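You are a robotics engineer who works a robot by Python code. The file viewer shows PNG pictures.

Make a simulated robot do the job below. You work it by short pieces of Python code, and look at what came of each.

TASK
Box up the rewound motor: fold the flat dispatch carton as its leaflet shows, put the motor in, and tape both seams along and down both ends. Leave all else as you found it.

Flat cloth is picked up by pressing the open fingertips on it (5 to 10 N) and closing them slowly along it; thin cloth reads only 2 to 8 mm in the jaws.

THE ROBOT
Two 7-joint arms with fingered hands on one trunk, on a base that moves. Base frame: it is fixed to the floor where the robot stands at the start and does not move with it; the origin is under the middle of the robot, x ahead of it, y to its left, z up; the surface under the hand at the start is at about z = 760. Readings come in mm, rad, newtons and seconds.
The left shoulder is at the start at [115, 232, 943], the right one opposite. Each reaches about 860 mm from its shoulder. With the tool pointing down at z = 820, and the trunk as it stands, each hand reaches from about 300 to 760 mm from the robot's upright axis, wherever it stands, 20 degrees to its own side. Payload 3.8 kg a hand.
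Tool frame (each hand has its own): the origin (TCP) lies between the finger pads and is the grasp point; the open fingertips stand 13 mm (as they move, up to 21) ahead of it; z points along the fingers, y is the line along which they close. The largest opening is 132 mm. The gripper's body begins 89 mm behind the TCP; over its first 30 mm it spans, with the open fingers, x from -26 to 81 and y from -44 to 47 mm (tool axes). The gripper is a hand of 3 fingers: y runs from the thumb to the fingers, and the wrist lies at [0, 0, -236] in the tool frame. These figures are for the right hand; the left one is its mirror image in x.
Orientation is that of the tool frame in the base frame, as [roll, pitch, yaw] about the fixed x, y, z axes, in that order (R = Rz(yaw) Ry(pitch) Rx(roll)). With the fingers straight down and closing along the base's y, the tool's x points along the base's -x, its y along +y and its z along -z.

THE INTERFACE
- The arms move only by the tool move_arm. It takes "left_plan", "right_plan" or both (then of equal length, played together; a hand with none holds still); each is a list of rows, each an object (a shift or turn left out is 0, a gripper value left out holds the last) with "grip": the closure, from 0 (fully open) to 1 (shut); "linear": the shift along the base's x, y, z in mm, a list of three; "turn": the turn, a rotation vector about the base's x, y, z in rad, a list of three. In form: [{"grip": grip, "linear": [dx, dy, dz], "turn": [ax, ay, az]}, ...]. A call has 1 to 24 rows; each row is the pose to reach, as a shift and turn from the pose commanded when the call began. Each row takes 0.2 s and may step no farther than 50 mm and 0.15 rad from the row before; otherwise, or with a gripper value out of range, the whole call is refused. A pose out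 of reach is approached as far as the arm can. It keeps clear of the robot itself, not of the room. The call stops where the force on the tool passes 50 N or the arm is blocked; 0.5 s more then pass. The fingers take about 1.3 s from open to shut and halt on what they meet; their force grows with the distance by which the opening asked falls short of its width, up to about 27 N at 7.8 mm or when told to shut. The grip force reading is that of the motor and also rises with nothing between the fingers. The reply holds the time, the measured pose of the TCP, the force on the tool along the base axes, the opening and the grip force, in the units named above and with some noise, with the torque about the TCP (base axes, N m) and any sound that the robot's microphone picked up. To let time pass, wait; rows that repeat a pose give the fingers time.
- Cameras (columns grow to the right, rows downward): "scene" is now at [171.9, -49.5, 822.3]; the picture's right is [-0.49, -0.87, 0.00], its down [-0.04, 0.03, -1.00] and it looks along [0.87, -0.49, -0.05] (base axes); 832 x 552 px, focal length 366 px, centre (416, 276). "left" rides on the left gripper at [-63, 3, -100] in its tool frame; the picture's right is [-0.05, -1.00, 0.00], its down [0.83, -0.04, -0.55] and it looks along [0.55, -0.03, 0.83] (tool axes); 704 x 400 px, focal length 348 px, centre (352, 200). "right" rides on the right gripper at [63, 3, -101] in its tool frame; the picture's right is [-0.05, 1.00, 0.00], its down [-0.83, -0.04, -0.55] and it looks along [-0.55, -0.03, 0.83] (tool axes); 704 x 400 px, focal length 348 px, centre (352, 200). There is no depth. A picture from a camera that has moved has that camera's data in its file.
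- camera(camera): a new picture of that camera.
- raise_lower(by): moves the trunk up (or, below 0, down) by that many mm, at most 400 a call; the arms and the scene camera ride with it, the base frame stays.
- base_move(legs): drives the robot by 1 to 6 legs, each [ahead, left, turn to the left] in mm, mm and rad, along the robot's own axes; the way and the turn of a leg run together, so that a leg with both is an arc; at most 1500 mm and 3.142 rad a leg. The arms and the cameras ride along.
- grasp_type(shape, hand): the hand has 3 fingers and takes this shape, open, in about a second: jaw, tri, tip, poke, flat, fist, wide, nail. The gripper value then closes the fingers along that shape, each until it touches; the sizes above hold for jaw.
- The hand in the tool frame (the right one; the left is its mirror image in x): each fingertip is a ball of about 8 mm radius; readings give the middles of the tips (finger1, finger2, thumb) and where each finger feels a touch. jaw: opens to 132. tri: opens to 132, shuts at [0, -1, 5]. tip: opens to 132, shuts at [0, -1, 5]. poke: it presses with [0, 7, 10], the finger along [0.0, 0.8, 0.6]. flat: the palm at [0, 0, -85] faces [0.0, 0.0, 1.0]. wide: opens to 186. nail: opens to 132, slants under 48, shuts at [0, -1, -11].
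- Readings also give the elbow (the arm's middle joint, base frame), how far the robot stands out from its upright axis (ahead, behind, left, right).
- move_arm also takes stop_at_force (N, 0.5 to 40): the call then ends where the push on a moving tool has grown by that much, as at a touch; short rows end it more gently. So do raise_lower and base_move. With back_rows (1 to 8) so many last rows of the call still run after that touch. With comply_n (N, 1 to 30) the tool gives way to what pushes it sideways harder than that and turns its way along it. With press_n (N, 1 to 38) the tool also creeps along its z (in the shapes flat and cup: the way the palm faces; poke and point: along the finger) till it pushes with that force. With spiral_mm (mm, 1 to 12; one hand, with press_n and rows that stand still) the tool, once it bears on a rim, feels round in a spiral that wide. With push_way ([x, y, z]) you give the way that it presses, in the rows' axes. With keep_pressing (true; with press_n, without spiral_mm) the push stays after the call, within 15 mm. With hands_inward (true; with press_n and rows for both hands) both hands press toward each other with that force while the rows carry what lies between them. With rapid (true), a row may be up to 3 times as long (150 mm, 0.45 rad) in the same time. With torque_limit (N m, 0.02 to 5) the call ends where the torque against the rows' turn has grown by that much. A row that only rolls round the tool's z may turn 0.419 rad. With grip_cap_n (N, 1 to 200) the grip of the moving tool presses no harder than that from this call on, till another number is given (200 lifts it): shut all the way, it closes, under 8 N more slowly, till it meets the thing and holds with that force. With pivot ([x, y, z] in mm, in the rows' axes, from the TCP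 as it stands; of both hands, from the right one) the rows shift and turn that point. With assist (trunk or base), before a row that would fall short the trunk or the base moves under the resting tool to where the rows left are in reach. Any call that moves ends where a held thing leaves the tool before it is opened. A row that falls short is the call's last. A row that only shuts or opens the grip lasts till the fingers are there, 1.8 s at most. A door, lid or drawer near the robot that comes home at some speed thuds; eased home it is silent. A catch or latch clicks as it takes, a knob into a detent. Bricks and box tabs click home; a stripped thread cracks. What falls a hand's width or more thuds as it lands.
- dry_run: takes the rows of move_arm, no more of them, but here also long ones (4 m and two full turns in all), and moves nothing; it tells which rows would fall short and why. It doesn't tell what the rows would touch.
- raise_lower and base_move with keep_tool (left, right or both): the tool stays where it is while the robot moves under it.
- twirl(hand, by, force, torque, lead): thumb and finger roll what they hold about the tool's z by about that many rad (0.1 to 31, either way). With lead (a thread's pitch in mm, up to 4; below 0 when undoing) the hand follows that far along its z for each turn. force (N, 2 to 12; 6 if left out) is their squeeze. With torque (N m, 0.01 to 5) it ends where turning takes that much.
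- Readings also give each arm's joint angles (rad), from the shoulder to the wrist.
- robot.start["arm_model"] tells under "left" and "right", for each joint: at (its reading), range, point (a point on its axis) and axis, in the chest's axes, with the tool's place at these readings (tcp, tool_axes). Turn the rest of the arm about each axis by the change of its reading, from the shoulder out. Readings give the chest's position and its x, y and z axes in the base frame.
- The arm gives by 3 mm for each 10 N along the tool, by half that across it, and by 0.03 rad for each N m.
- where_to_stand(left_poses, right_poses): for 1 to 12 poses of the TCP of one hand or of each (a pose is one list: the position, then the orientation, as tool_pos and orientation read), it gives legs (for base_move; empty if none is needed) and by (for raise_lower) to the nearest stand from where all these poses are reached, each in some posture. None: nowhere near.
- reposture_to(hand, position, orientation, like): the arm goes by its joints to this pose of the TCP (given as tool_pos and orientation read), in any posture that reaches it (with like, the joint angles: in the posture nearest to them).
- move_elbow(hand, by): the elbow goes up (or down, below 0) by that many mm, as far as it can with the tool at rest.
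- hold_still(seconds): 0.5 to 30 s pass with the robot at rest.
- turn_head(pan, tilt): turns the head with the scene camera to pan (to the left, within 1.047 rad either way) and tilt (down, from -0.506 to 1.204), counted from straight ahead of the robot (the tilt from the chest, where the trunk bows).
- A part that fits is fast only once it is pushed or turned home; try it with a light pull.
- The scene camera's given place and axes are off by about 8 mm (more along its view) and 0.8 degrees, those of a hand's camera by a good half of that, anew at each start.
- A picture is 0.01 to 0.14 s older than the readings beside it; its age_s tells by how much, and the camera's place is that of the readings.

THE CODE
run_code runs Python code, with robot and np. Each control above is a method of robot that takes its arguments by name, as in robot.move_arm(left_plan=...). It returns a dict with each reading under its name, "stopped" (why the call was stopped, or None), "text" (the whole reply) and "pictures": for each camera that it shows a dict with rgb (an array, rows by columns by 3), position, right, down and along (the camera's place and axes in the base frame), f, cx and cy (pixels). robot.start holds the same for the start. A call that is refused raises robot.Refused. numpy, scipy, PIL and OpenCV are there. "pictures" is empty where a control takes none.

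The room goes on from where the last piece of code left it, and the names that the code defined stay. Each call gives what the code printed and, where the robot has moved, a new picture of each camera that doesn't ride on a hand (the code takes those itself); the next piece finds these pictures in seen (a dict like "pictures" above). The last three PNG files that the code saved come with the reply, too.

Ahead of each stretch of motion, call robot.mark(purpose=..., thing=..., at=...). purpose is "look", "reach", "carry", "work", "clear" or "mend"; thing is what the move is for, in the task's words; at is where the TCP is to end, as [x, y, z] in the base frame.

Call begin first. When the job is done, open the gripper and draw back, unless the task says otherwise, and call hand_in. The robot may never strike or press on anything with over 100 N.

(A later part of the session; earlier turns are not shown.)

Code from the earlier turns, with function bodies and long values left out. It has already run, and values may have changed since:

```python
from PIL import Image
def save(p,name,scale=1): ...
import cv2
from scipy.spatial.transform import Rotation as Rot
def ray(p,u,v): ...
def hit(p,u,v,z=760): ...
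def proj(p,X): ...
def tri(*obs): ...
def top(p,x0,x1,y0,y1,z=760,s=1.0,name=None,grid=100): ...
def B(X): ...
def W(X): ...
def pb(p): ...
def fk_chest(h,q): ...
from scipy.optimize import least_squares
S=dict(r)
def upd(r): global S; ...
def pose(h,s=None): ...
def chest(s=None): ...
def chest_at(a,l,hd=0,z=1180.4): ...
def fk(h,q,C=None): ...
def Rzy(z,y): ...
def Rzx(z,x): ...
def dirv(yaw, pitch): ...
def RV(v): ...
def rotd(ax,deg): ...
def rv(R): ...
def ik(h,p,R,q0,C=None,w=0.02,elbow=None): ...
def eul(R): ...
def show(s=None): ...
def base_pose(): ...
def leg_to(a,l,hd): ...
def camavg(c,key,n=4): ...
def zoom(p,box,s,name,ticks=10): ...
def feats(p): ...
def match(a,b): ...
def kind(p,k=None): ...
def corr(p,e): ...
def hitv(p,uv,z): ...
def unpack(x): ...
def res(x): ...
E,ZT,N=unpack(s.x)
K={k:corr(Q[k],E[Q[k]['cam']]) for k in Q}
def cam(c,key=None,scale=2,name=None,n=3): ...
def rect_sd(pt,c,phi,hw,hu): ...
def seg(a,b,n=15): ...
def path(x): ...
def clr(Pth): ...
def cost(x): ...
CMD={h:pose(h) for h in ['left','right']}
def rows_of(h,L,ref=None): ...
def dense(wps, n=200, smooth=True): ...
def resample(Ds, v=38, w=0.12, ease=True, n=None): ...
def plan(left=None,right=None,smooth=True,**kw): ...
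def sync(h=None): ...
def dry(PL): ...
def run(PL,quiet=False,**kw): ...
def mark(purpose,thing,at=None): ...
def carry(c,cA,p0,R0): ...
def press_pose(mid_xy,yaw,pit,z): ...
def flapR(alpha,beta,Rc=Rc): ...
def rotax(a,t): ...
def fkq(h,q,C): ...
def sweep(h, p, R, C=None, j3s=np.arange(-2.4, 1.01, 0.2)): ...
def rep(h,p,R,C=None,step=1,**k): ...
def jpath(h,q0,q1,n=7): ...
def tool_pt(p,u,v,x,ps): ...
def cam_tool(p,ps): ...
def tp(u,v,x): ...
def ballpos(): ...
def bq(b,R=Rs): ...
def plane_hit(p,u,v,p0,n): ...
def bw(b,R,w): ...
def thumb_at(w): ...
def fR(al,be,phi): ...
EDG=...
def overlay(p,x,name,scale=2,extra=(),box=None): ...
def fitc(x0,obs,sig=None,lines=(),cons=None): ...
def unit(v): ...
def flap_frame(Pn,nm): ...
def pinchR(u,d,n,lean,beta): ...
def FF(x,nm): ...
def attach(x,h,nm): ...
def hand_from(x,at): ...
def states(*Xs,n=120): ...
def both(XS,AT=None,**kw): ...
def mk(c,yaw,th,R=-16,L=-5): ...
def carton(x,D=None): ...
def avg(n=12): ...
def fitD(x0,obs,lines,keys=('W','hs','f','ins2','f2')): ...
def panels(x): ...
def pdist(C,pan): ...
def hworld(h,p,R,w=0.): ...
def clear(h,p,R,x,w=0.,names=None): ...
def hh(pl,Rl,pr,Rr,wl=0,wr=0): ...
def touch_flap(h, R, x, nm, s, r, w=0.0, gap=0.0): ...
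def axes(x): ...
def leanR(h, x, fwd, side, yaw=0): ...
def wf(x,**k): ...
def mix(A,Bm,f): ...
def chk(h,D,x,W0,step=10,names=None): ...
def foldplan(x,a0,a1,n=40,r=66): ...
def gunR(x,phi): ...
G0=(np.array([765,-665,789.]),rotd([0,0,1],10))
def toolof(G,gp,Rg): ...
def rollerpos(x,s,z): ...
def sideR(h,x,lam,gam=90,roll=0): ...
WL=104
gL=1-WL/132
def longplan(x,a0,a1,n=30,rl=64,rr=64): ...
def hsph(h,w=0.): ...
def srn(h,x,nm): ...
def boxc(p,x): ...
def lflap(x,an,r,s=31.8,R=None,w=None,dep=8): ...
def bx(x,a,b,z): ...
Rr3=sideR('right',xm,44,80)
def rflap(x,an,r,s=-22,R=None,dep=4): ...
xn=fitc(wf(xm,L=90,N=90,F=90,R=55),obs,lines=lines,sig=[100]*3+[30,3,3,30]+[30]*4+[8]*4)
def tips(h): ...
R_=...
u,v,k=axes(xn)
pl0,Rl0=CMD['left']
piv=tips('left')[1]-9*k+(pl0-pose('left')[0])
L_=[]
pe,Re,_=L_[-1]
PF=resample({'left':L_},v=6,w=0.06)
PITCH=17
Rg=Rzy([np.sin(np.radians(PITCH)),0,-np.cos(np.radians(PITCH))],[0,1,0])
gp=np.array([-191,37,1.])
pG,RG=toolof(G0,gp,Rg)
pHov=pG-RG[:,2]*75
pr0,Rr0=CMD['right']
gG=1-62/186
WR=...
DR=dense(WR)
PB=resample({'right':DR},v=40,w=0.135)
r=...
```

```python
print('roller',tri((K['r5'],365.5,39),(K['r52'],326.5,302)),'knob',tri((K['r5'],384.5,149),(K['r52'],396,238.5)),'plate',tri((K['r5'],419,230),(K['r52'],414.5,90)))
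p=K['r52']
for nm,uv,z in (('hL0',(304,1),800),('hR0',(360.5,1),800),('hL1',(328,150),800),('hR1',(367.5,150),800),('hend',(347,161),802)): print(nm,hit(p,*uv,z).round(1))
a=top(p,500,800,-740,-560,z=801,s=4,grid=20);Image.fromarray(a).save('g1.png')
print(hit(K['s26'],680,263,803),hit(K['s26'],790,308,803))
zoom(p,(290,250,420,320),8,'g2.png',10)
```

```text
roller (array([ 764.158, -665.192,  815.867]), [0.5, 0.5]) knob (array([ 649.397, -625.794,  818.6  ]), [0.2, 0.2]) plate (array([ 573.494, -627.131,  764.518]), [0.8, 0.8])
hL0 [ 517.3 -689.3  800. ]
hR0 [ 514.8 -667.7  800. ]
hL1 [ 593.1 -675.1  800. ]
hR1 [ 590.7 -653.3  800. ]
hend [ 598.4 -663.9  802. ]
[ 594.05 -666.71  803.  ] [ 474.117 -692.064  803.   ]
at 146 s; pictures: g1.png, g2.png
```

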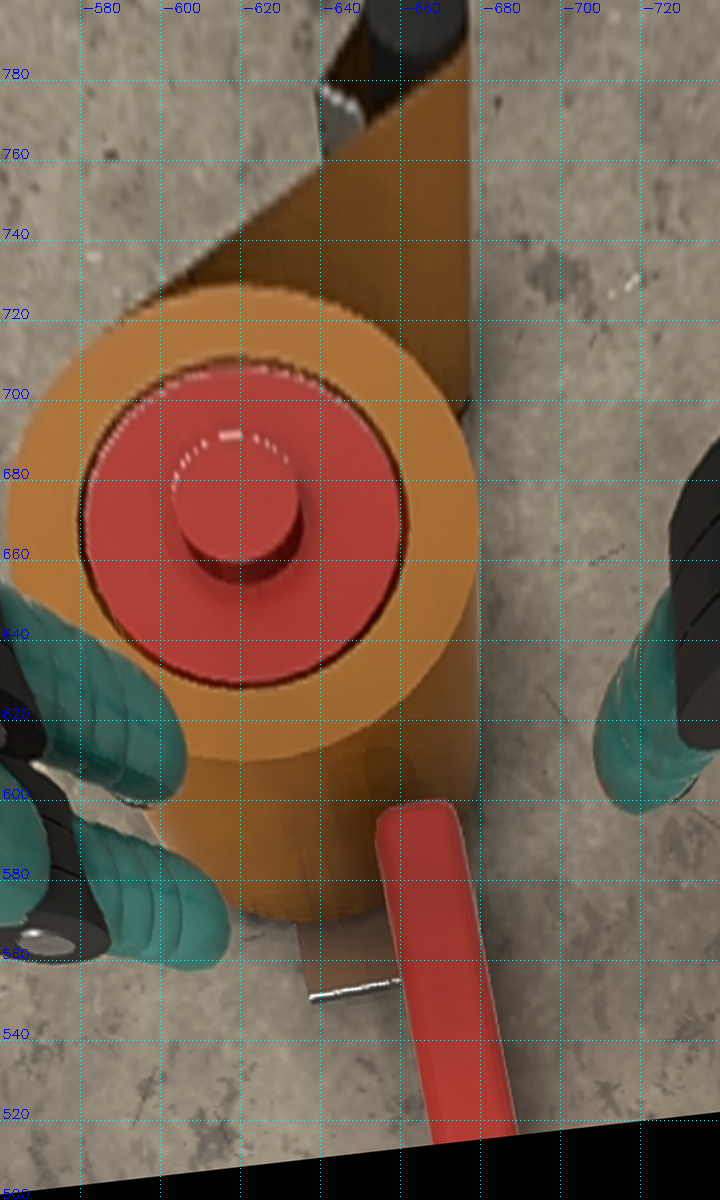

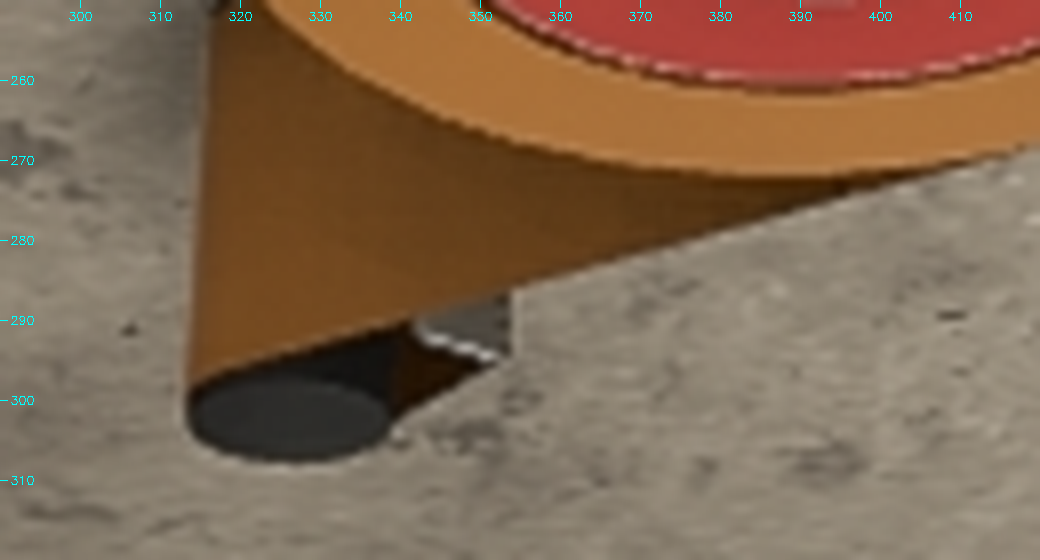

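```python
G0=(np.array([764.2,-665.2,790.]),rotd([0,0,1],10.7));gp=np.array([-186,33,3.])
pG,RG=toolof(G0,gp,Rg);print(pG)
sync('right');gG2=1-50/186
PL=plan(right=[(pG-RG[:,2]*30,RG,gG2),(pG,RG,gG2)],v=22)
mark('reach','tape gun',pG)
r=run(PL,quiet=True)
print(pose('right')[0]);
r=run({'right':[(pG,RG,1)]})
cam('right','r53',2,'r53.png');print(S['right_fingertips'])
```

```text
[ 575.307 -667.308  793.   ]
[ 575.701 -669.188  793.   ]
t 149.1 stopped: None
left p [ 595.3 -332.1  970.1] z [ 0.35 -0.72 -0.6 ] y [0.92 0.38 0.07] F [ 2.9 -0.8 18.1] T [ 0.01 -0.24 -0.06] w 103.4 gf 0.1
   q [ 1.44  0.45 -1.28  1.76 -2.33  0.76 -0.98] elbow [ 486.  137. 1119.]
right p [ 575.5 -669.   792.5] z [ 0.29  0.06 -0.96] y [-0.19  0.98  0.  ] F [ 0.1 -0.1 -0.4] T [ 0.01 -0.02  0.06] w 19.0 gf 26.7
   q [ 0.36  1.44 -0.57  1.51  1.49 -0.9  -1.65] elbow [ 231. -687. 1128.]
  >> left_mean force: [2.98, -0.96, 18.46]
  >> left_touch: [-, [16.2, 63.7, 12.1], [5.2, -67.3, 11.9]]
  >> right_mean force: [0.1, 0.09, 0.01]
  >> right_touch: [[11.6, 13.1, 3.6], [-12.3, 13.0, 4.8], [-0.5, -9.3, 2.9]]
  >> right joints allow a turn about the tool's z of: [4.712, -1.222]
[[11.3, 17.8, 3.9], [-11.6, 17.9, 4.6], [-0.6, -14.6, 3.4]]
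at 149 s; pictures: scene, r53.png
```

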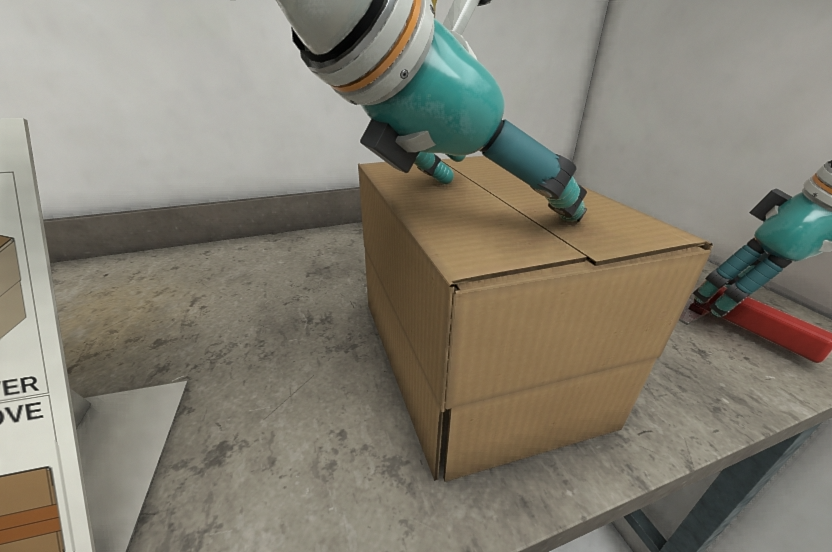

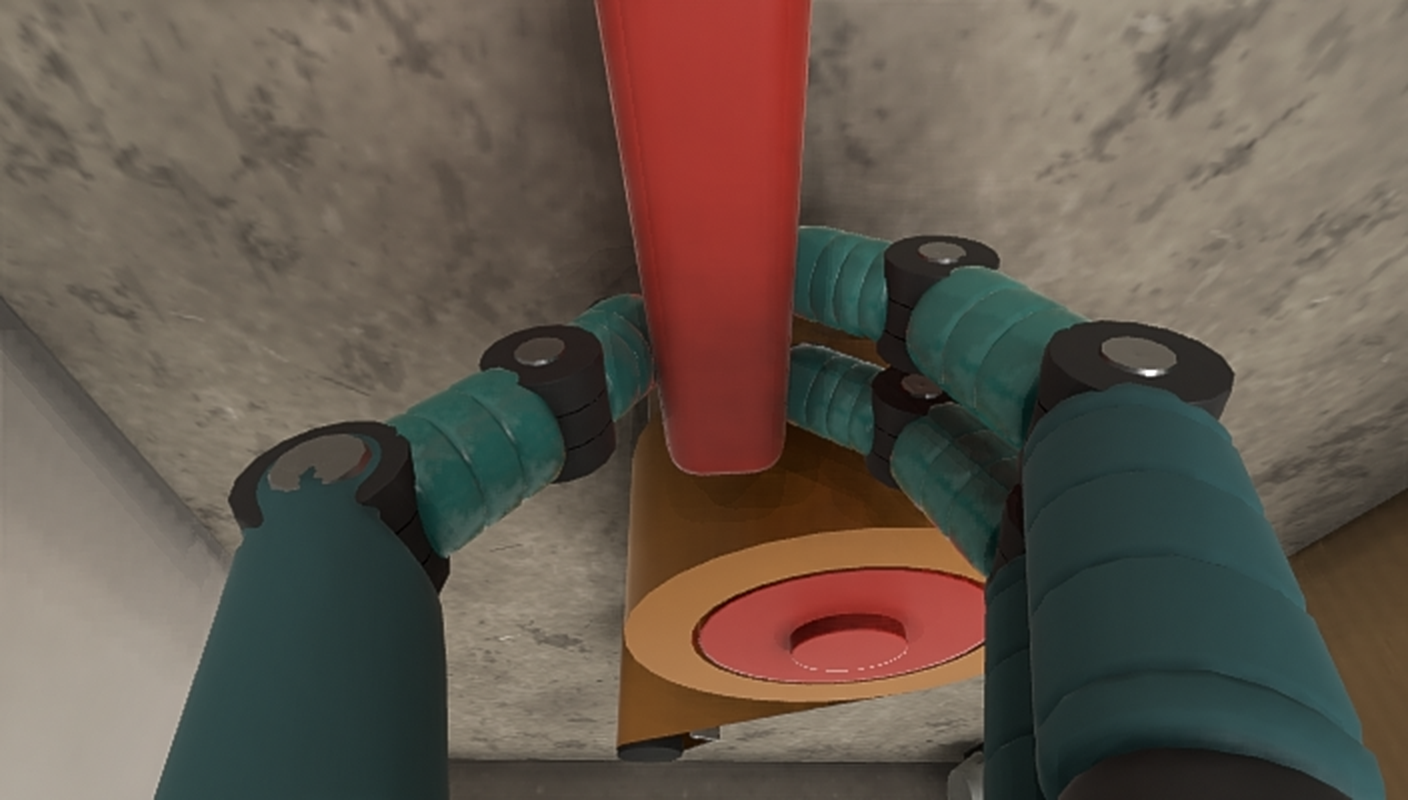

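```python
pgrab=pose('right');PG_CMD=(CMD['right'][0].copy(),CMD['right'][1].copy())
GT=(pgrab[1].T@(G0[0]-pgrab[0]),pgrab[1].T@G0[1]) # gun in tool frame
PL={'right':[(pG+[0,0,z],RG,1) for z in (6,16,30,42,42,42)]}
mark('carry','tape gun',pG+[0,0,42])
r=run(PL)
cam('right','r54',2,'r54.png');print(S['right_fingertips'])
```

```text
t 150.6 stopped: None
left p [ 595.2 -332.2  970.2] z [ 0.34 -0.72 -0.6 ] y [0.92 0.38 0.07] F [ 2.7 -0.8 18.1] T [-0.03 -0.15 -0.15] w 103.6 gf 0.2
   q [ 1.44  0.45 -1.28  1.76 -2.32  0.75 -0.98] elbow [ 486.  137. 1119.]
right p [ 576.2 -667.   836.4] z [ 0.28  0.06 -0.96] y [-0.19  0.98  0.  ] F [-0.3  0.1 -3.1] T [-0.13  0.14 -0.02] w 18.5 gf 26.9
   q [ 0.36  1.53 -0.53  1.58  1.54 -0.96 -1.62] elbow [ 227. -692. 1156.]
  >> left_mean force: [2.69, -0.75, 18.05]
  >> left_touch: [-, [15.8, 64.3, 13.2], [5.0, -66.4, 12.6]]
  >> right_mean force: [-0.01, -0.12, -3.73]
  >> right_touch: [[11.0, 12.5, 4.5], [-11.7, 13.3, 4.9], [-0.5, -9.5, 4.5]]
  >> right joints allow a turn about the tool's z of: [4.538, -1.396]
[[11.3, 17.8, 3.9], [-11.9, 19.4, 6.5], [0.0, -13.7, 2.9]]
at 151 s; pictures: scene, r54.png
```

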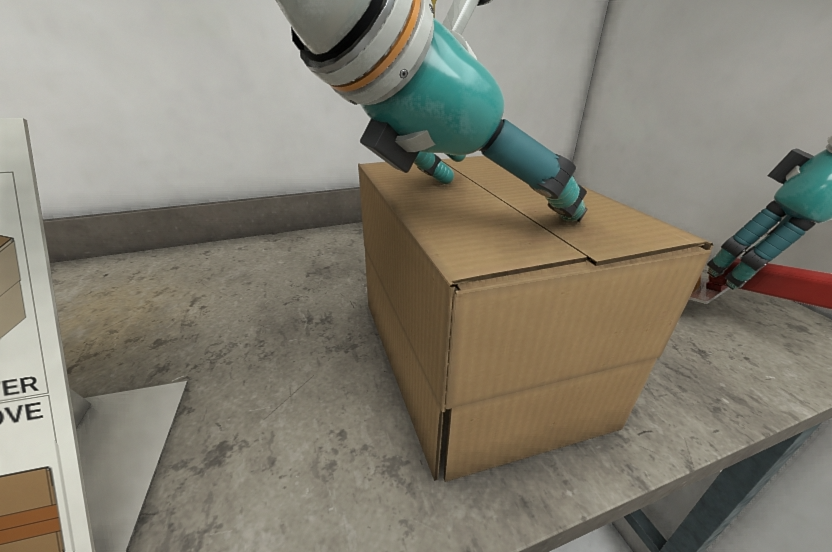

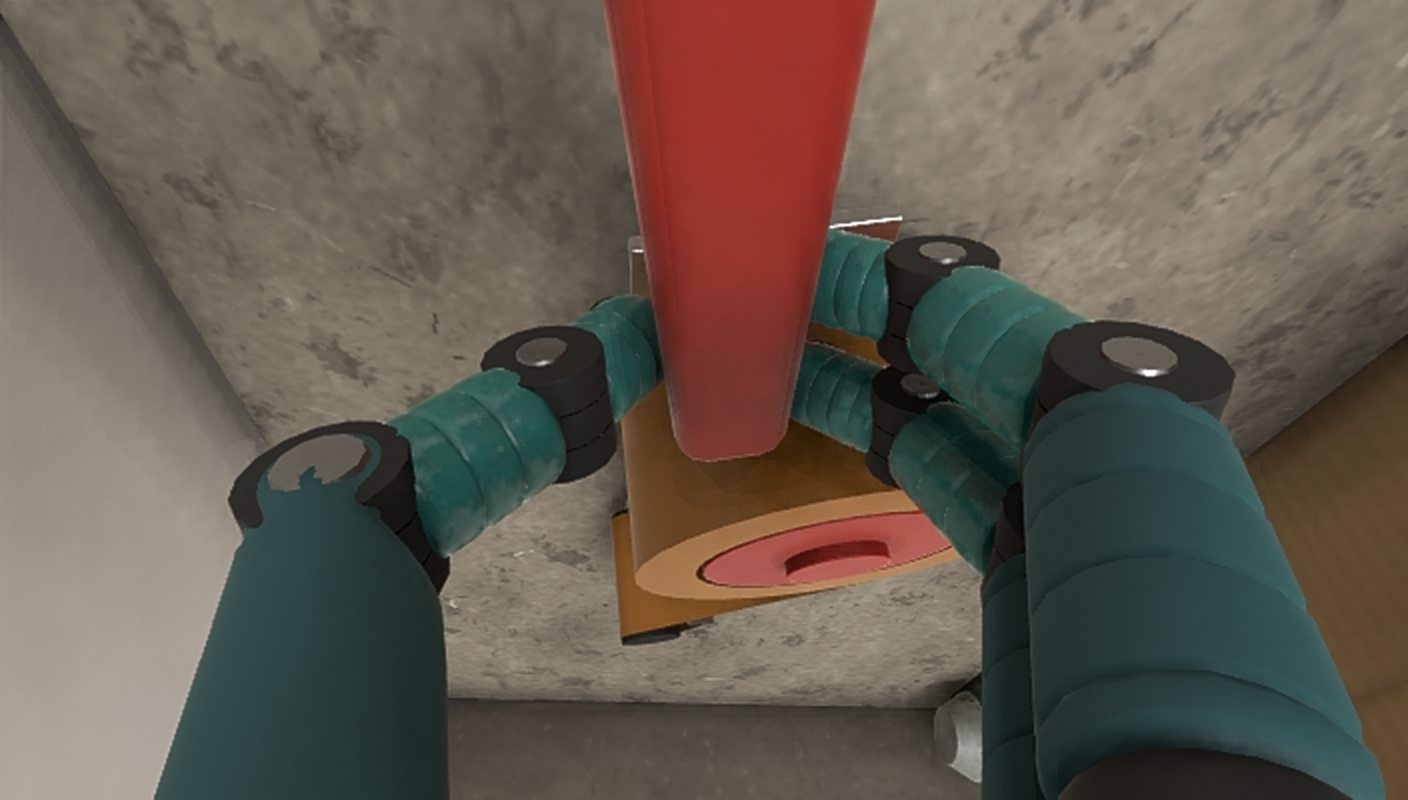

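```python
PL={'right':[(pG+[0,0,z],RG,1) for z in (30,16,6,1,0)]}
mark('mend','tape gun',pG)
r=run(PL)
gO=1-152/186
PITCH=24;Rg2=Rzy([np.sin(np.radians(PITCH)),0,-np.cos(np.radians(PITCH))],[0,1,0]);gp2=np.array([-107.5,60,3.])
pG2,RG2=toolof(G0,gp2,Rg2)
r=run({'right':[(pG,RG,1-44/186)]},quiet=True)
pHov=pG2-RG2[:,2]*46
PL=plan(right=[(pG-RG[:,2]*24,RG,0.5),(pHov,RG2,gO)],v=14);PL['right']+= [PL['right'][-1]]
r=run(PL)
cam('right','r55',2,'r55.png');print(S['right_fingertips'],pG2)
```

```text
t 152.0 stopped: None
left p [ 595.1 -332.2  970.2] z [ 0.34 -0.72 -0.6 ] y [0.92 0.38 0.07] F [ 3.2  0.7 18.6] T [-0.03 -0.23 -0.09] w 103.6 gf 0.0
   q [ 1.44  0.45 -1.28  1.75 -2.32  0.75 -0.98] elbow [ 486.  137. 1119.]
right p [ 574.7 -668.9  795. ] z [ 0.29  0.06 -0.95] y [-0.18  0.98  0.01] F [-1.2 -0.9  0.2] T [ 0.15 -0.14 -0.01] w 18.8 gf 26.8
   q [ 0.35  1.44 -0.56  1.52  1.5  -0.9  -1.66] elbow [ 228. -689. 1130.]
  >> left_touch: [-, [16.0, 64.4, 12.8], [5.4, -66.7, 12.2]]
  >> right_touch: [[11.4, 13.4, 4.8], [-10.0, 13.2, 4.1], [-0.7, -9.1, 3.8]]
  >> right joints allow a turn about the tool's z of: [4.712, -1.222]
t 156.1 stopped: None
left p [ 594.8 -332.3  970.2] z [ 0.34 -0.72 -0.6 ] y [0.92 0.38 0.07] F [ 2.7  0.6 19. ] T [-0.07 -0.11 -0.06] w 103.7 gf 0.0
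   q [ 1.44  0.45 -1.28  1.76 -2.32  0.76 -0.98] elbow [ 487.  133. 1119.]
right p [ 629.3 -630.3  834.7] z [ 0.4   0.08 -0.92] y [-0.19  0.98  0.  ] F [-0.2 -0.4 -0.6] T [ 0.01  0.01 -0.01] w 145.5 gf 0.2
   q [ 0.46  1.41 -0.54  1.57  1.41 -0.92 -1.53] elbow [ 251. -679. 1124.]
  >> left_touch: [-, [15.3, 63.8, 13.3], [5.0, -67.1, 13.1]]
  >> right joints allow a turn about the tool's z of: [6.283, -1.396]
[[12.3, 85.2, -0.8], [-12.5, 84.1, 0.1], [-0.4, -85.1, -2.1]] [ 647.429 -626.202  793.   ]
at 156 s; pictures: scene, r55.png
```

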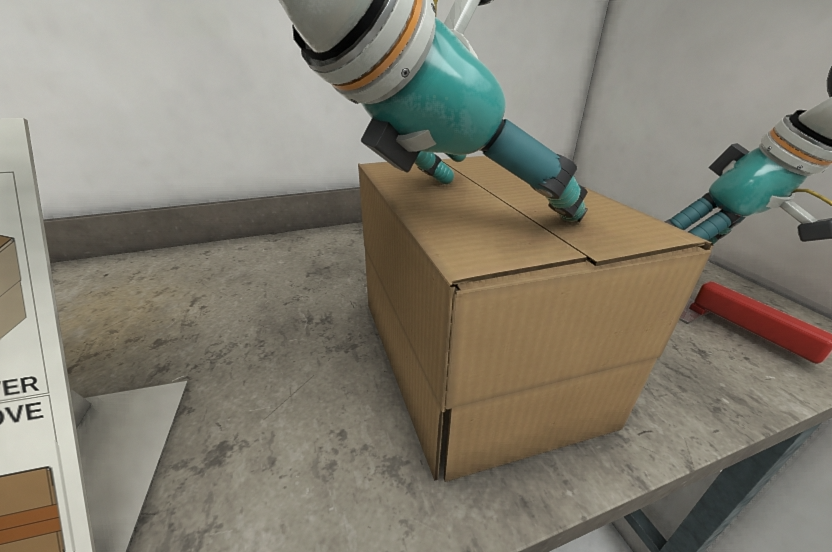

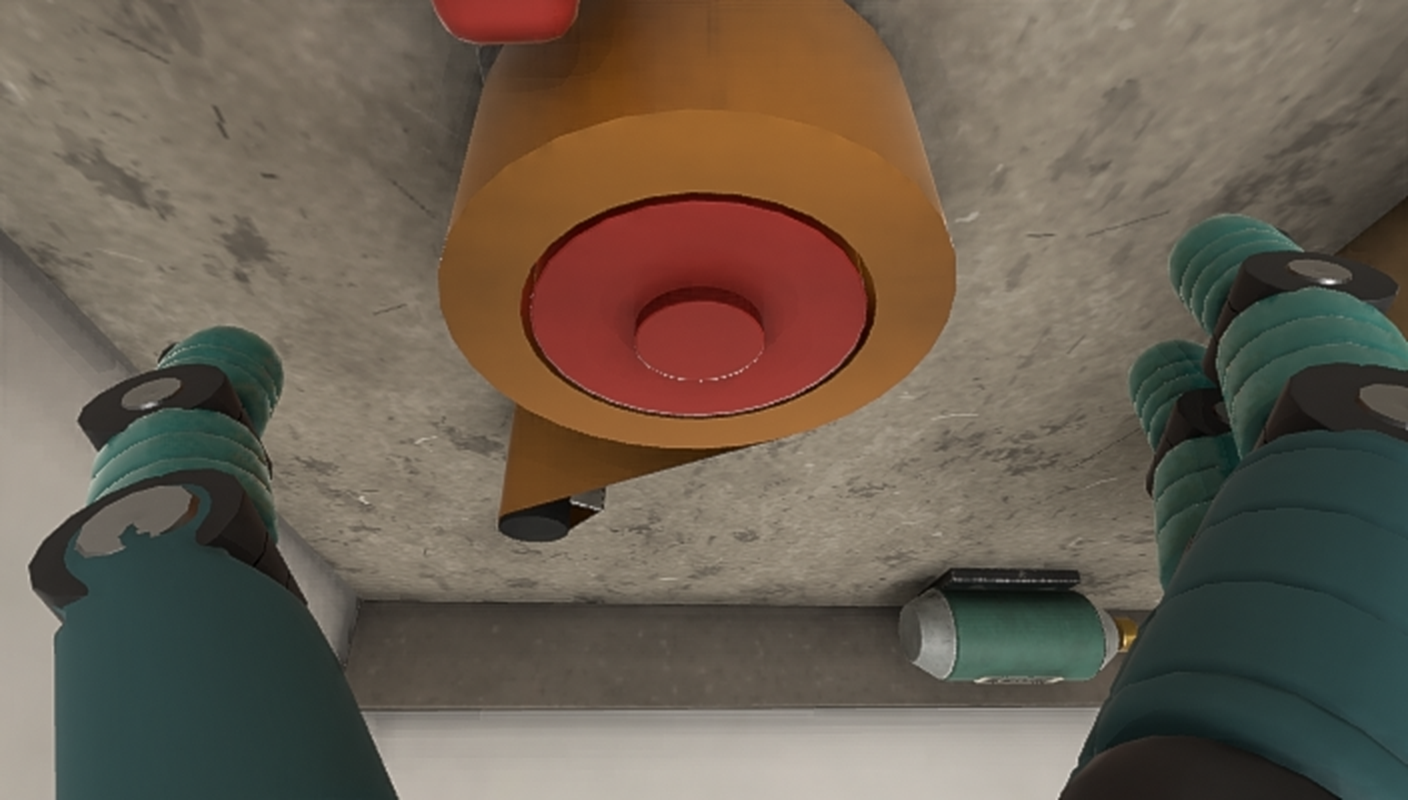

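```python
p=K['r55'];kn=hit(p,350,171,818.6);ro=hit(p,267,262.5,815.9);print(kn,ro,np.degrees(np.arctan2(*(ro-kn)[1::-1]))+29.67)
hd=np.degrees(np.arctan2(*(ro-kn)[1::-1]))+29.67;Rw=rotd([0,0,1],hd)
G1=(np.r_[kn[:2],790]-Rw@np.array([-105.5,60.1,0]),Rw);print(G1[0])
gp2=np.array([-107.7,60.1,4.]);pG2,RG2=toolof(G1,gp2,Rg2)
sync('right')
PL=plan(right=[(pG2,RG2,1-140/186)],v=18)
mark('reach','tape gun',pG2)
r=run(PL,quiet=True);r=run({'right':[(pG2,RG2,1)]})
cam('right','r56',1,'r56.png');print(S['right_fingertips'])
pgrab=pose('right')
mark('carry','tape gun',pG2+[0,0,42])
r=run({'right':[(pG2+[0,0,z],RG2,1) for z in (6,16,30,42,42,42)]})
cam('right','r57',1,'r57.png');print(S['right_fingertips'])
```

```text
[ 651.757 -629.385  818.6  ] [ 763.389 -671.845  815.9  ] 8.845228630889231
[ 765.244 -672.548  790.   ]
t 159.7 stopped: None
left p [ 595.1 -332.2  970.1] z [ 0.34 -0.72 -0.6 ] y [0.92 0.38 0.07] F [ 2.6  0.2 19.1] T [-0.03 -0.14 -0.09] w 103.6 gf 0.1
   q [ 1.44  0.45 -1.28  1.75 -2.32  0.76 -0.98] elbow [ 486.  137. 1119.]
right p [ 650.6 -628.6  795. ] z [ 0.41  0.06 -0.91] y [-0.16  0.99  0.  ] F [ 0.2 -0.9  0.2] T [0.04 0.05 0.02] w 102.9 gf 27.0
   q [ 0.51  1.28 -0.59  1.44  1.33 -0.89 -1.54] elbow [ 270. -666. 1092.]
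  >> left_mean force: [2.72, -1.32, 18.17]
  >> left_touch: [-, [16.5, 63.7, 13.0], [4.9, -67.0, 13.0]]
  >> right_mean force: [0.19, 0.29, -0.23]
  >> right_touch: [[12.5, 52.3, 5.1], [-10.7, 53.3, 5.6], [0.1, -53.6, 5.4]]
  >> right joints allow a turn about the tool's z of: [6.283, -1.396]
[[12.1, 57.4, 4.0], [-12.3, 57.9, 6.5], [0.1, -59.1, 5.2]]
t 161.1 stopped: None
left p [ 594.9 -332.   970.3] z [ 0.34 -0.72 -0.6 ] y [0.92 0.38 0.07] F [ 2.4  1.6 18.6] T [-0.06 -0.08 -0.11] w 104.5 gf 0.1
   q [ 1.44  0.45 -1.28  1.76 -2.31  0.76 -0.98] elbow [ 484.  134. 1121.]
right p [ 649.9 -631.   836.8] z [ 0.41  0.06 -0.91] y [-0.16  0.99 -0.  ] F [ 0.5 -0.4 -4.9] T [ 0.06 -0.05  0.02] w 100.3 gf 27.6
   q [ 0.52  1.36 -0.55  1.51  1.37 -0.95 -1.52] elbow [ 265. -675. 1113.]
  >> left_mean force: [2.92, 0.07, 19.1]
  >> left_touch: [-, [16.5, 63.5, 14.2], [5.1, -67.1, 14.1]]
  >> right_mean force: [0.25, 0.22, -4.13]
  >> right_touch: [[11.9, 53.1, 5.2], [-12.1, 52.5, 5.9], [0.5, -51.8, 3.7]]
  >> right joints allow a turn about the tool's z of: [6.283, -1.396]
[[12.1, 57.4, 4.0], [-12.3, 57.9, 6.5], [-0.4, -58.2, 5.6]]
at 161 s; pictures: scene, r56.png, r57.png
```

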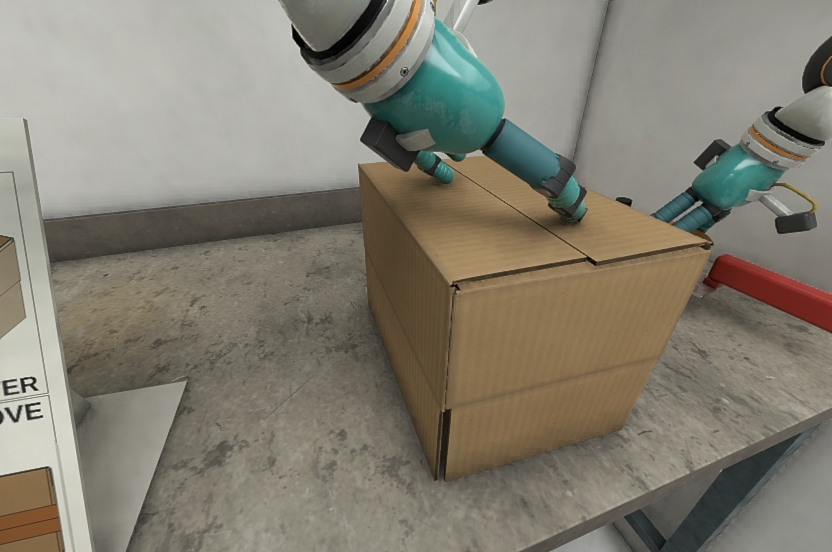

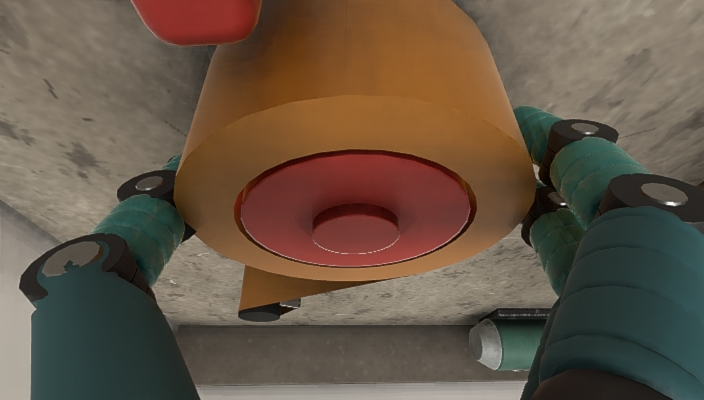

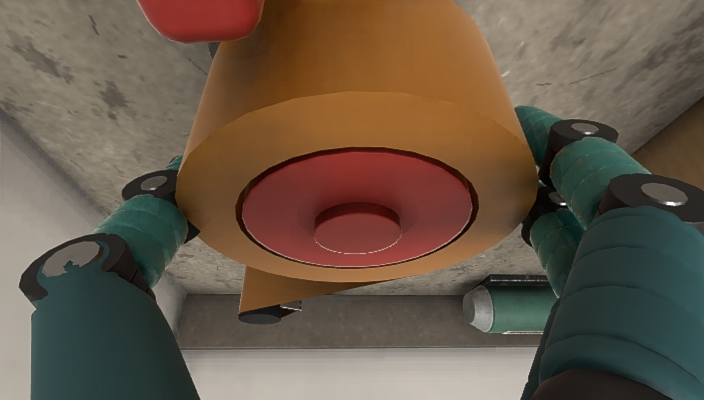

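```python
p=K['r56'];kn=hit(p,356.5,231.5,818.6);ro=hit(p,260.5,315,815.9);hd=np.degrees(np.arctan2(*(ro-kn)[1::-1]))+29.67;print(kn,ro,hd,np.linalg.norm((ro-kn)[:2]))
Rw=rotd([0,0,1],hd);G2=(np.r_[kn[:2],790]-Rw@np.array([-105.5,60.1,0]),Rw)
GT=(pgrab[1].T@(G2[0]-pgrab[0]),pgrab[1].T@G2[1]);print(GT[0],eul(GT[1]) if 0 else Rot.from_matrix(GT[1]).as_euler('xyz',degrees=True))
def gun_of(p,R,T=None): T=T or GT;return p+R@T[0],R@T[1]
def tool_for(G,T=None): T=T or GT;R=G[1]@T[1].T;return G[0]-R@T[0],R
def circ(c,r,h,n=36): a=np.linspace(0,2*np.pi,n+1);return np.c_[c[0]+r*np.cos(a),c[1]+r*np.sin(a),np.full(n+1,h)]
HUB=(-105.5,60.1)
GL=[circ(HUB,54.5,23.5),circ(HUB,54.5,-24.5),circ(HUB,38,23.5),circ(HUB,14,28.6),circ((0,0),12,25.9,12),circ((0,0),12,-25.9,12),np.array([[-163,22,13],[-163,44,13],[-287,44,13],[-287,22,13],[-163,22,13.]]),np.array([[-20,15,25],[-12.5,25.7,25],[-12.5,25.7,-25.]])]
def gsegs(G): return [(G[0]+G[1]@a,G[0]+G[1]@b) for L in GL for a,b in zip(L[:-1],L[1:])]
def gover(p,G,name,scale=2,x=None,box=None):
    im=np.array(Image.fromarray(p['rgb']).resize((p['rgb'].shape[1]*scale,p['rgb'].shape[0]*scale),Image.LANCZOS))
    sg=[(a,b,3) for a,b in gsegs(G)]
    if x is not None: Pn=carton(x);sg+=[(Pn[a+'o'],Pn[b+'o'],20) for a,b in EDG]
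    for a,b,n in sg:
        s=np.linspace(a,b,n if np.linalg.norm(a-b)<15 or n>3 else 12);ok=((s-p['position'])@p['along'])>15
        for uv in proj(p,s[ok]):
            if np.abs(uv).max()<3000: cv2.circle(im,(int(uv[0]*scale),int(uv[1]*scale)),1,(0,255,255) if n==3 else (0,255,0),-1)
    im=Image.fromarray(im)
    if box: im=im.crop([b*scale for b in box])
    im.save(name)
gover(K['r57'],gun_of(*pose('right')),'o1.png')
cam('scene','s49',2,'s49.png');cam('left','l52',2,'l52.png')
```

```text
[ 648.438 -632.051  818.6  ] [ 762.904 -674.324  815.9  ] 9.400473552497466 122.02224575231156
[-92.139 -62.354  46.925] [-179.84   -24.236  179.534]
at 161 s; pictures: o1.png, s49.png, l52.png
```

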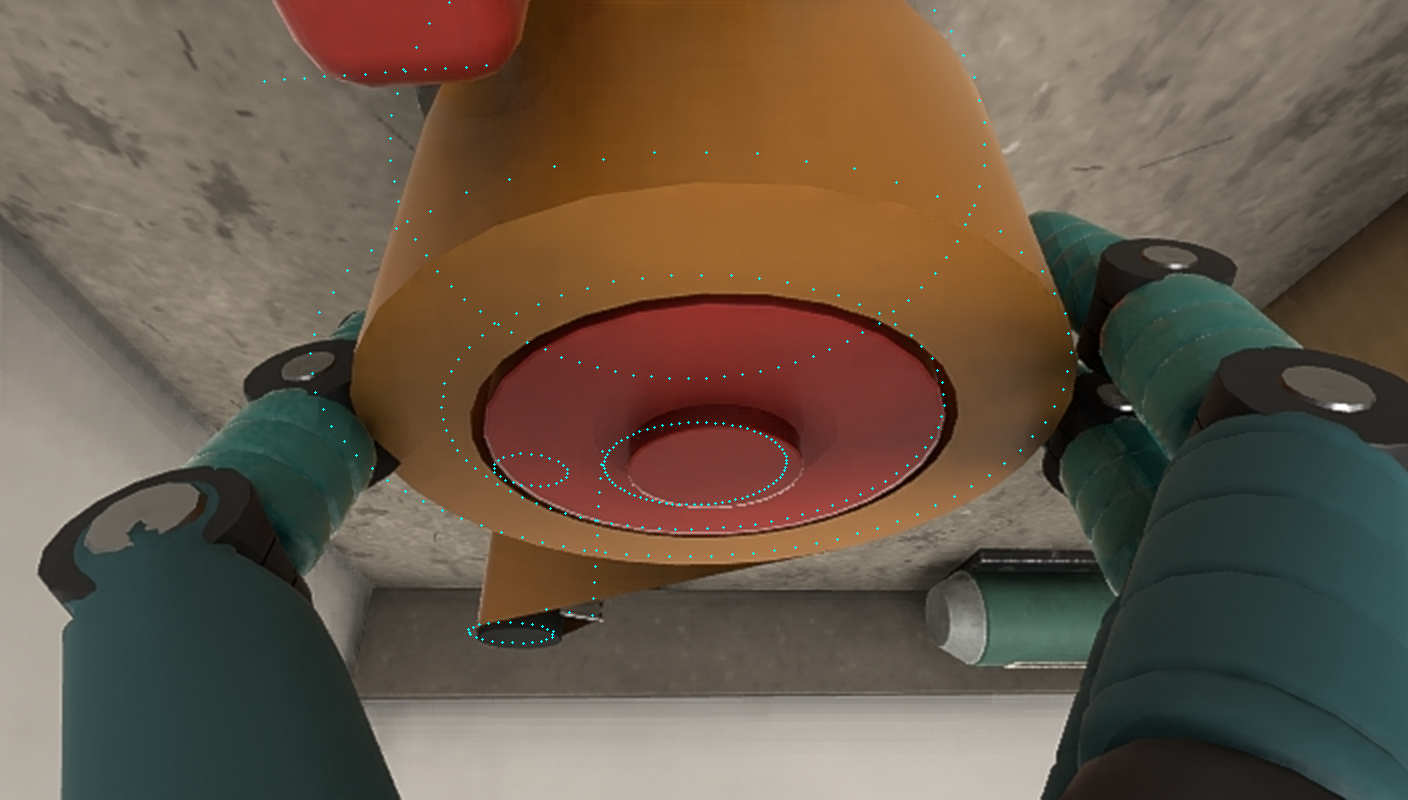

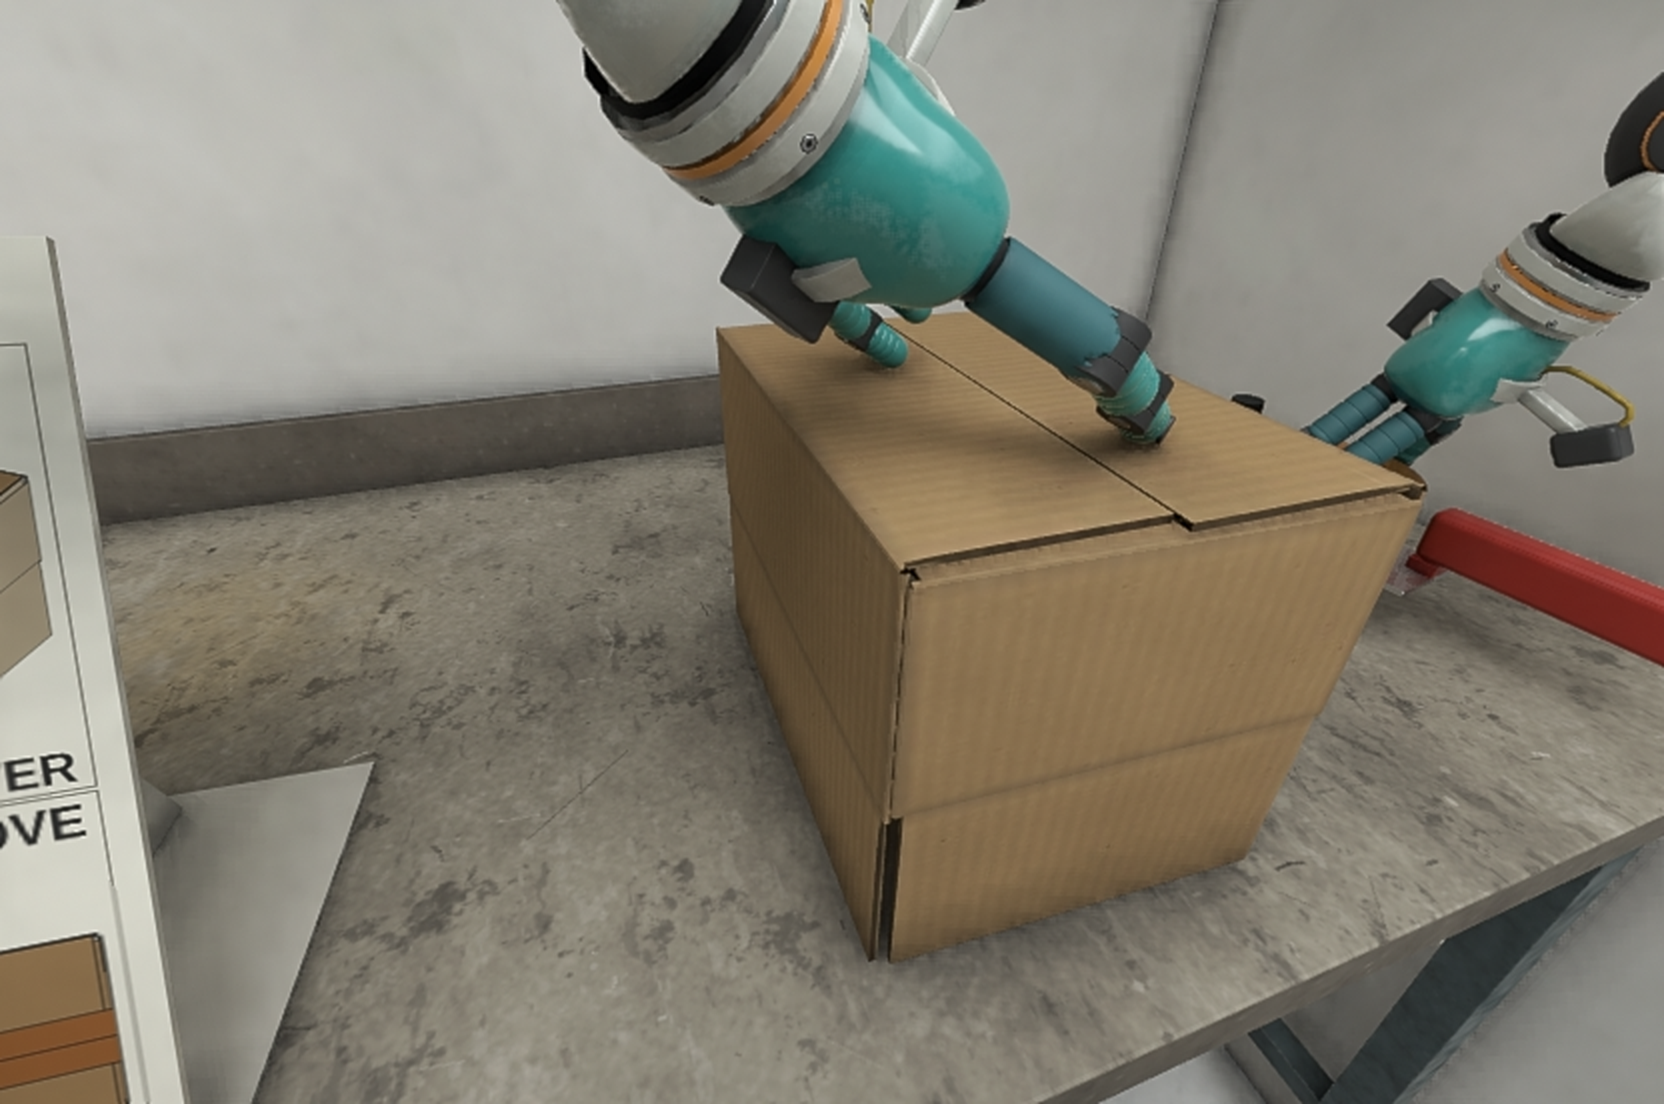

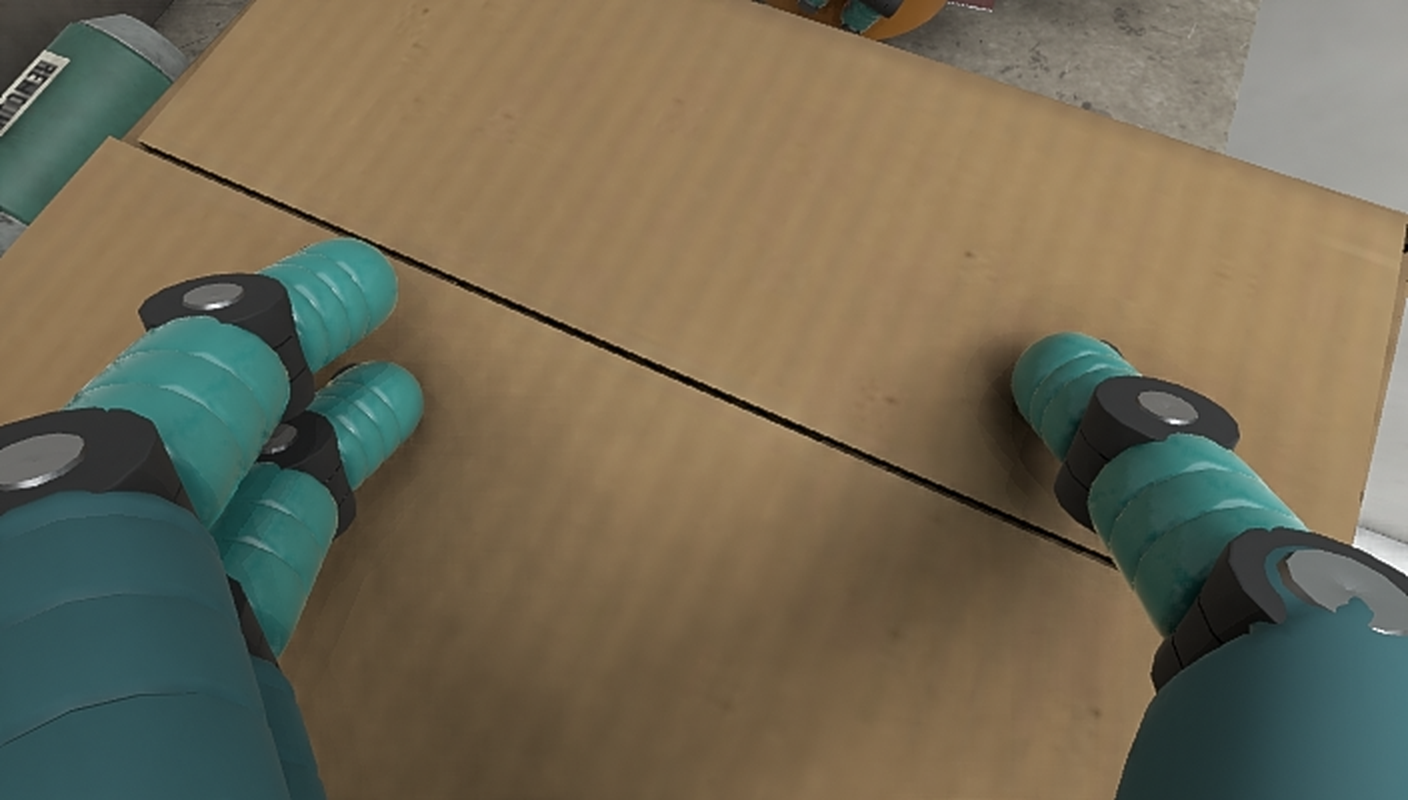

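```python
CT={}
for h in ('left','right'):
    q=corr(pb(robot.start['pictures'][h]),E[h]);p,R=pose(h,robot.start)
    CT[h]=(R.T@(q['position']-p),R.T@np.stack([q['right'],q['down'],q['along']],1));print(h,CT[h][0].round(1))
def tool_from_cam(q):
    M=np.stack([q['right'],q['down'],q['along']],1);R=M@CT[q['cam']][1].T;return q['position']-R@CT[q['cam']][0],R
def intool(q):
    o=dict(q);o['position']=CT[q['cam']][0];o['right'],o['down'],o['along']=CT[q['cam']][1].T;return o
print(tool_from_cam(K['r57'])[0],pose('right')[0],CMD['right'][0])
def fitgun(q,pts,T0,free_dims=False):
    q=intool(q)
    def mkT(z): return T0[0]+z[:3],RV(z[3:6]/100)@T0[1]
    def f(z):
        T=mkT(z);o=[z[:3]/3,z[3:6]/5];dd=z[6:] if free_dims else np.zeros(6)
        if free_dims: o.append(dd/1.5)
        CI={'roll':(HUB,GD['roll']+dd[0],GD['hroll']+dd[1]),'disc':(HUB,GD['disc']+dd[2],GD['hroll']+dd[1]),'knob':(HUB,GD['knob']+dd[3],GD['hknob']+dd[4]),'roller':((0,0),GD['roller']+dd[5],25.9)}
        for nm,L in pts.items():
            uv=proj(q,circ(*CI[nm],360)@T[1].T+T[0])
            for a in L:
                d=np.linalg.norm(uv-a,axis=1);i=d.argmin();i=min(i,359);t=unit(uv[i+1]-uv[i]);o.append([np.cross(np.r_[t,0],np.r_[a-uv[i],0])[2]])
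        return np.concatenate(o)
    s=least_squares(f,np.zeros(12 if free_dims else 6),diff_step=None,x_scale=1);print('gunfit',s.x.round(2),'res',s.fun[len(s.x):].round(1));return mkT(s.x),s.x[6:]
GD=dict(roll=54.,hroll=23.5,disc=38,knob=14,hknob=28.6,roller=12)
pts={'roll':np.array([(720,182),(352,395),(1077,350),(700,565),(500,228),(930,205),(440,510),(950,510)])/2,'disc':np.array([(715,294),(472,418),(957,408),(700,537)])/2,'knob':np.array([(627,467),(804,462),(715,426),(715,508)])/2,'roller':np.array([(476,634),(565,634),(520,621),(520,649)])/2}
GT2,dd=fitgun(K['r57'],pts,GT,True);print(GT2[0],Rot.from_matrix(GT2[1]).as_euler('xyz',degrees=True), GT2[0]+GT2[1]@np.r_[HUB,0])
```

```text
left [-62.    2.7 -98.3]
right [  58.8    1.5 -106.6]
[ 648.303 -630.937  835.325] [ 649.899 -631.039  836.8  ] [ 649.583 -629.723  836.   ]
gunfit [-5.23  1.24  0.5   2.04 -1.2   0.25  0.08  2.11 -0.2   0.07  0.92  0.88] res [-0.7 -0.7 -0.2  0.3 -0.7  2.   0.1  0.7 -0.3  0.5 -0.2 -0.2  0.8 -0.9 -0.   0.3 -0.4 -0.1  1.6  0.9]
[-97.364 -61.109  47.429] [ 178.88   -23.549 -179.802] [-0.39  -0.685  6.356]
at 161 s; pictures: none, as the robot has not moved
```

```python
GT=GT2;GD.update(hroll=25.6,hknob=29.5,roller=12.5)
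obs=[('s49','Nth0o',458,291),('s49','Ntw1o',711,249),('s49','Nbh0o',449,408),('s49','Nbw1o',661,356),('s49','Nbf0o',445,480.5),('s49','Nbf1o',622,429),('s49','Ltf1o',587,256.5),('s49','Rtf0o',597,261.5),('s49','Lth0o',358.5,164),('s49','Lbf0o',369,305),('s49','Lbf1o',436,480),('s49','Ltw1o',449,284),('l52','Ltf0o',54,68),('l52','Rtf1o',70,71)]
lines=[('l52','Rtf0o','Rtf1o',550,279),('l52','Rtf0o','Rth0o',680,255),('l52','Rtf0o','Rth0o',699,125),('l52','Ltf0o','Lth0o',3,127),('l52','Rtf1o','Rth1o',125,3)]
xo=fitc(wf(xn,L=90,N=90,F=90,R=90),obs,lines=lines,sig=[100]*3+[30,3,3,30]+[3]*4+[8]*4)
print(tri((K['s49'],597,261.5),(K['r51'],75,160)) if 0 else '')
for nm,k_,uv in (('Lfar','l52',(54,68)),('Rfar','l52',(70,71)),('seam','l52',(550,281)),('Lnear','s49',(587,256.5)),('Rnear','s49',(597,261.5))):
    print(nm,[hit(K[k_],*uv,z).round(1) for z in (952,955)])
print([t.round(1) for t in tips('left')])
overlay(K['s49'],xo,'o1.png',1)
```

```text
fit [ 613.5 -335.4  902.5   -0.8    0.2   -0.4   87.4   91.7   90.    92.    90.     9.1    0.    -0.     1.1] res [-0.1 -0.7  1.6 -0.3  0.5  0.8  0.1  1.4 -1.5  0.2  0.8 -0.3 -1.5  0.6 -0.6  1.  -0.7  0.1  0.6  1.7  0.4  1.6 -0.2 -0.3  0.2 -0.8 -1.5  0.2 -1.7  1.9 -1.1
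 -0.9 -0.2]

Lfar [array([ 745. , -336.3,  952. ]), array([ 740.9, -335.3,  955. ])]
Rfar [array([ 737. , -337.9,  952. ]), array([ 733.1, -336.9,  955. ])]
seam [array([ 518.9, -333.4,  952. ]), array([ 520.2, -332.5,  955. ])]
Lnear [array([ 494.1, -337.1,  952. ]), array([ 489.9, -332.4,  955. ])]
Rnear [array([ 487. , -338.4,  952. ]), array([ 483. , -333.7,  955. ])]
[array([ 654. , -320.3,  981.2]), array([ 649.7, -305.4,  962. ]), array([ 540.4, -358.3,  963.1])]
at 161 s; pictures: o1.png
```

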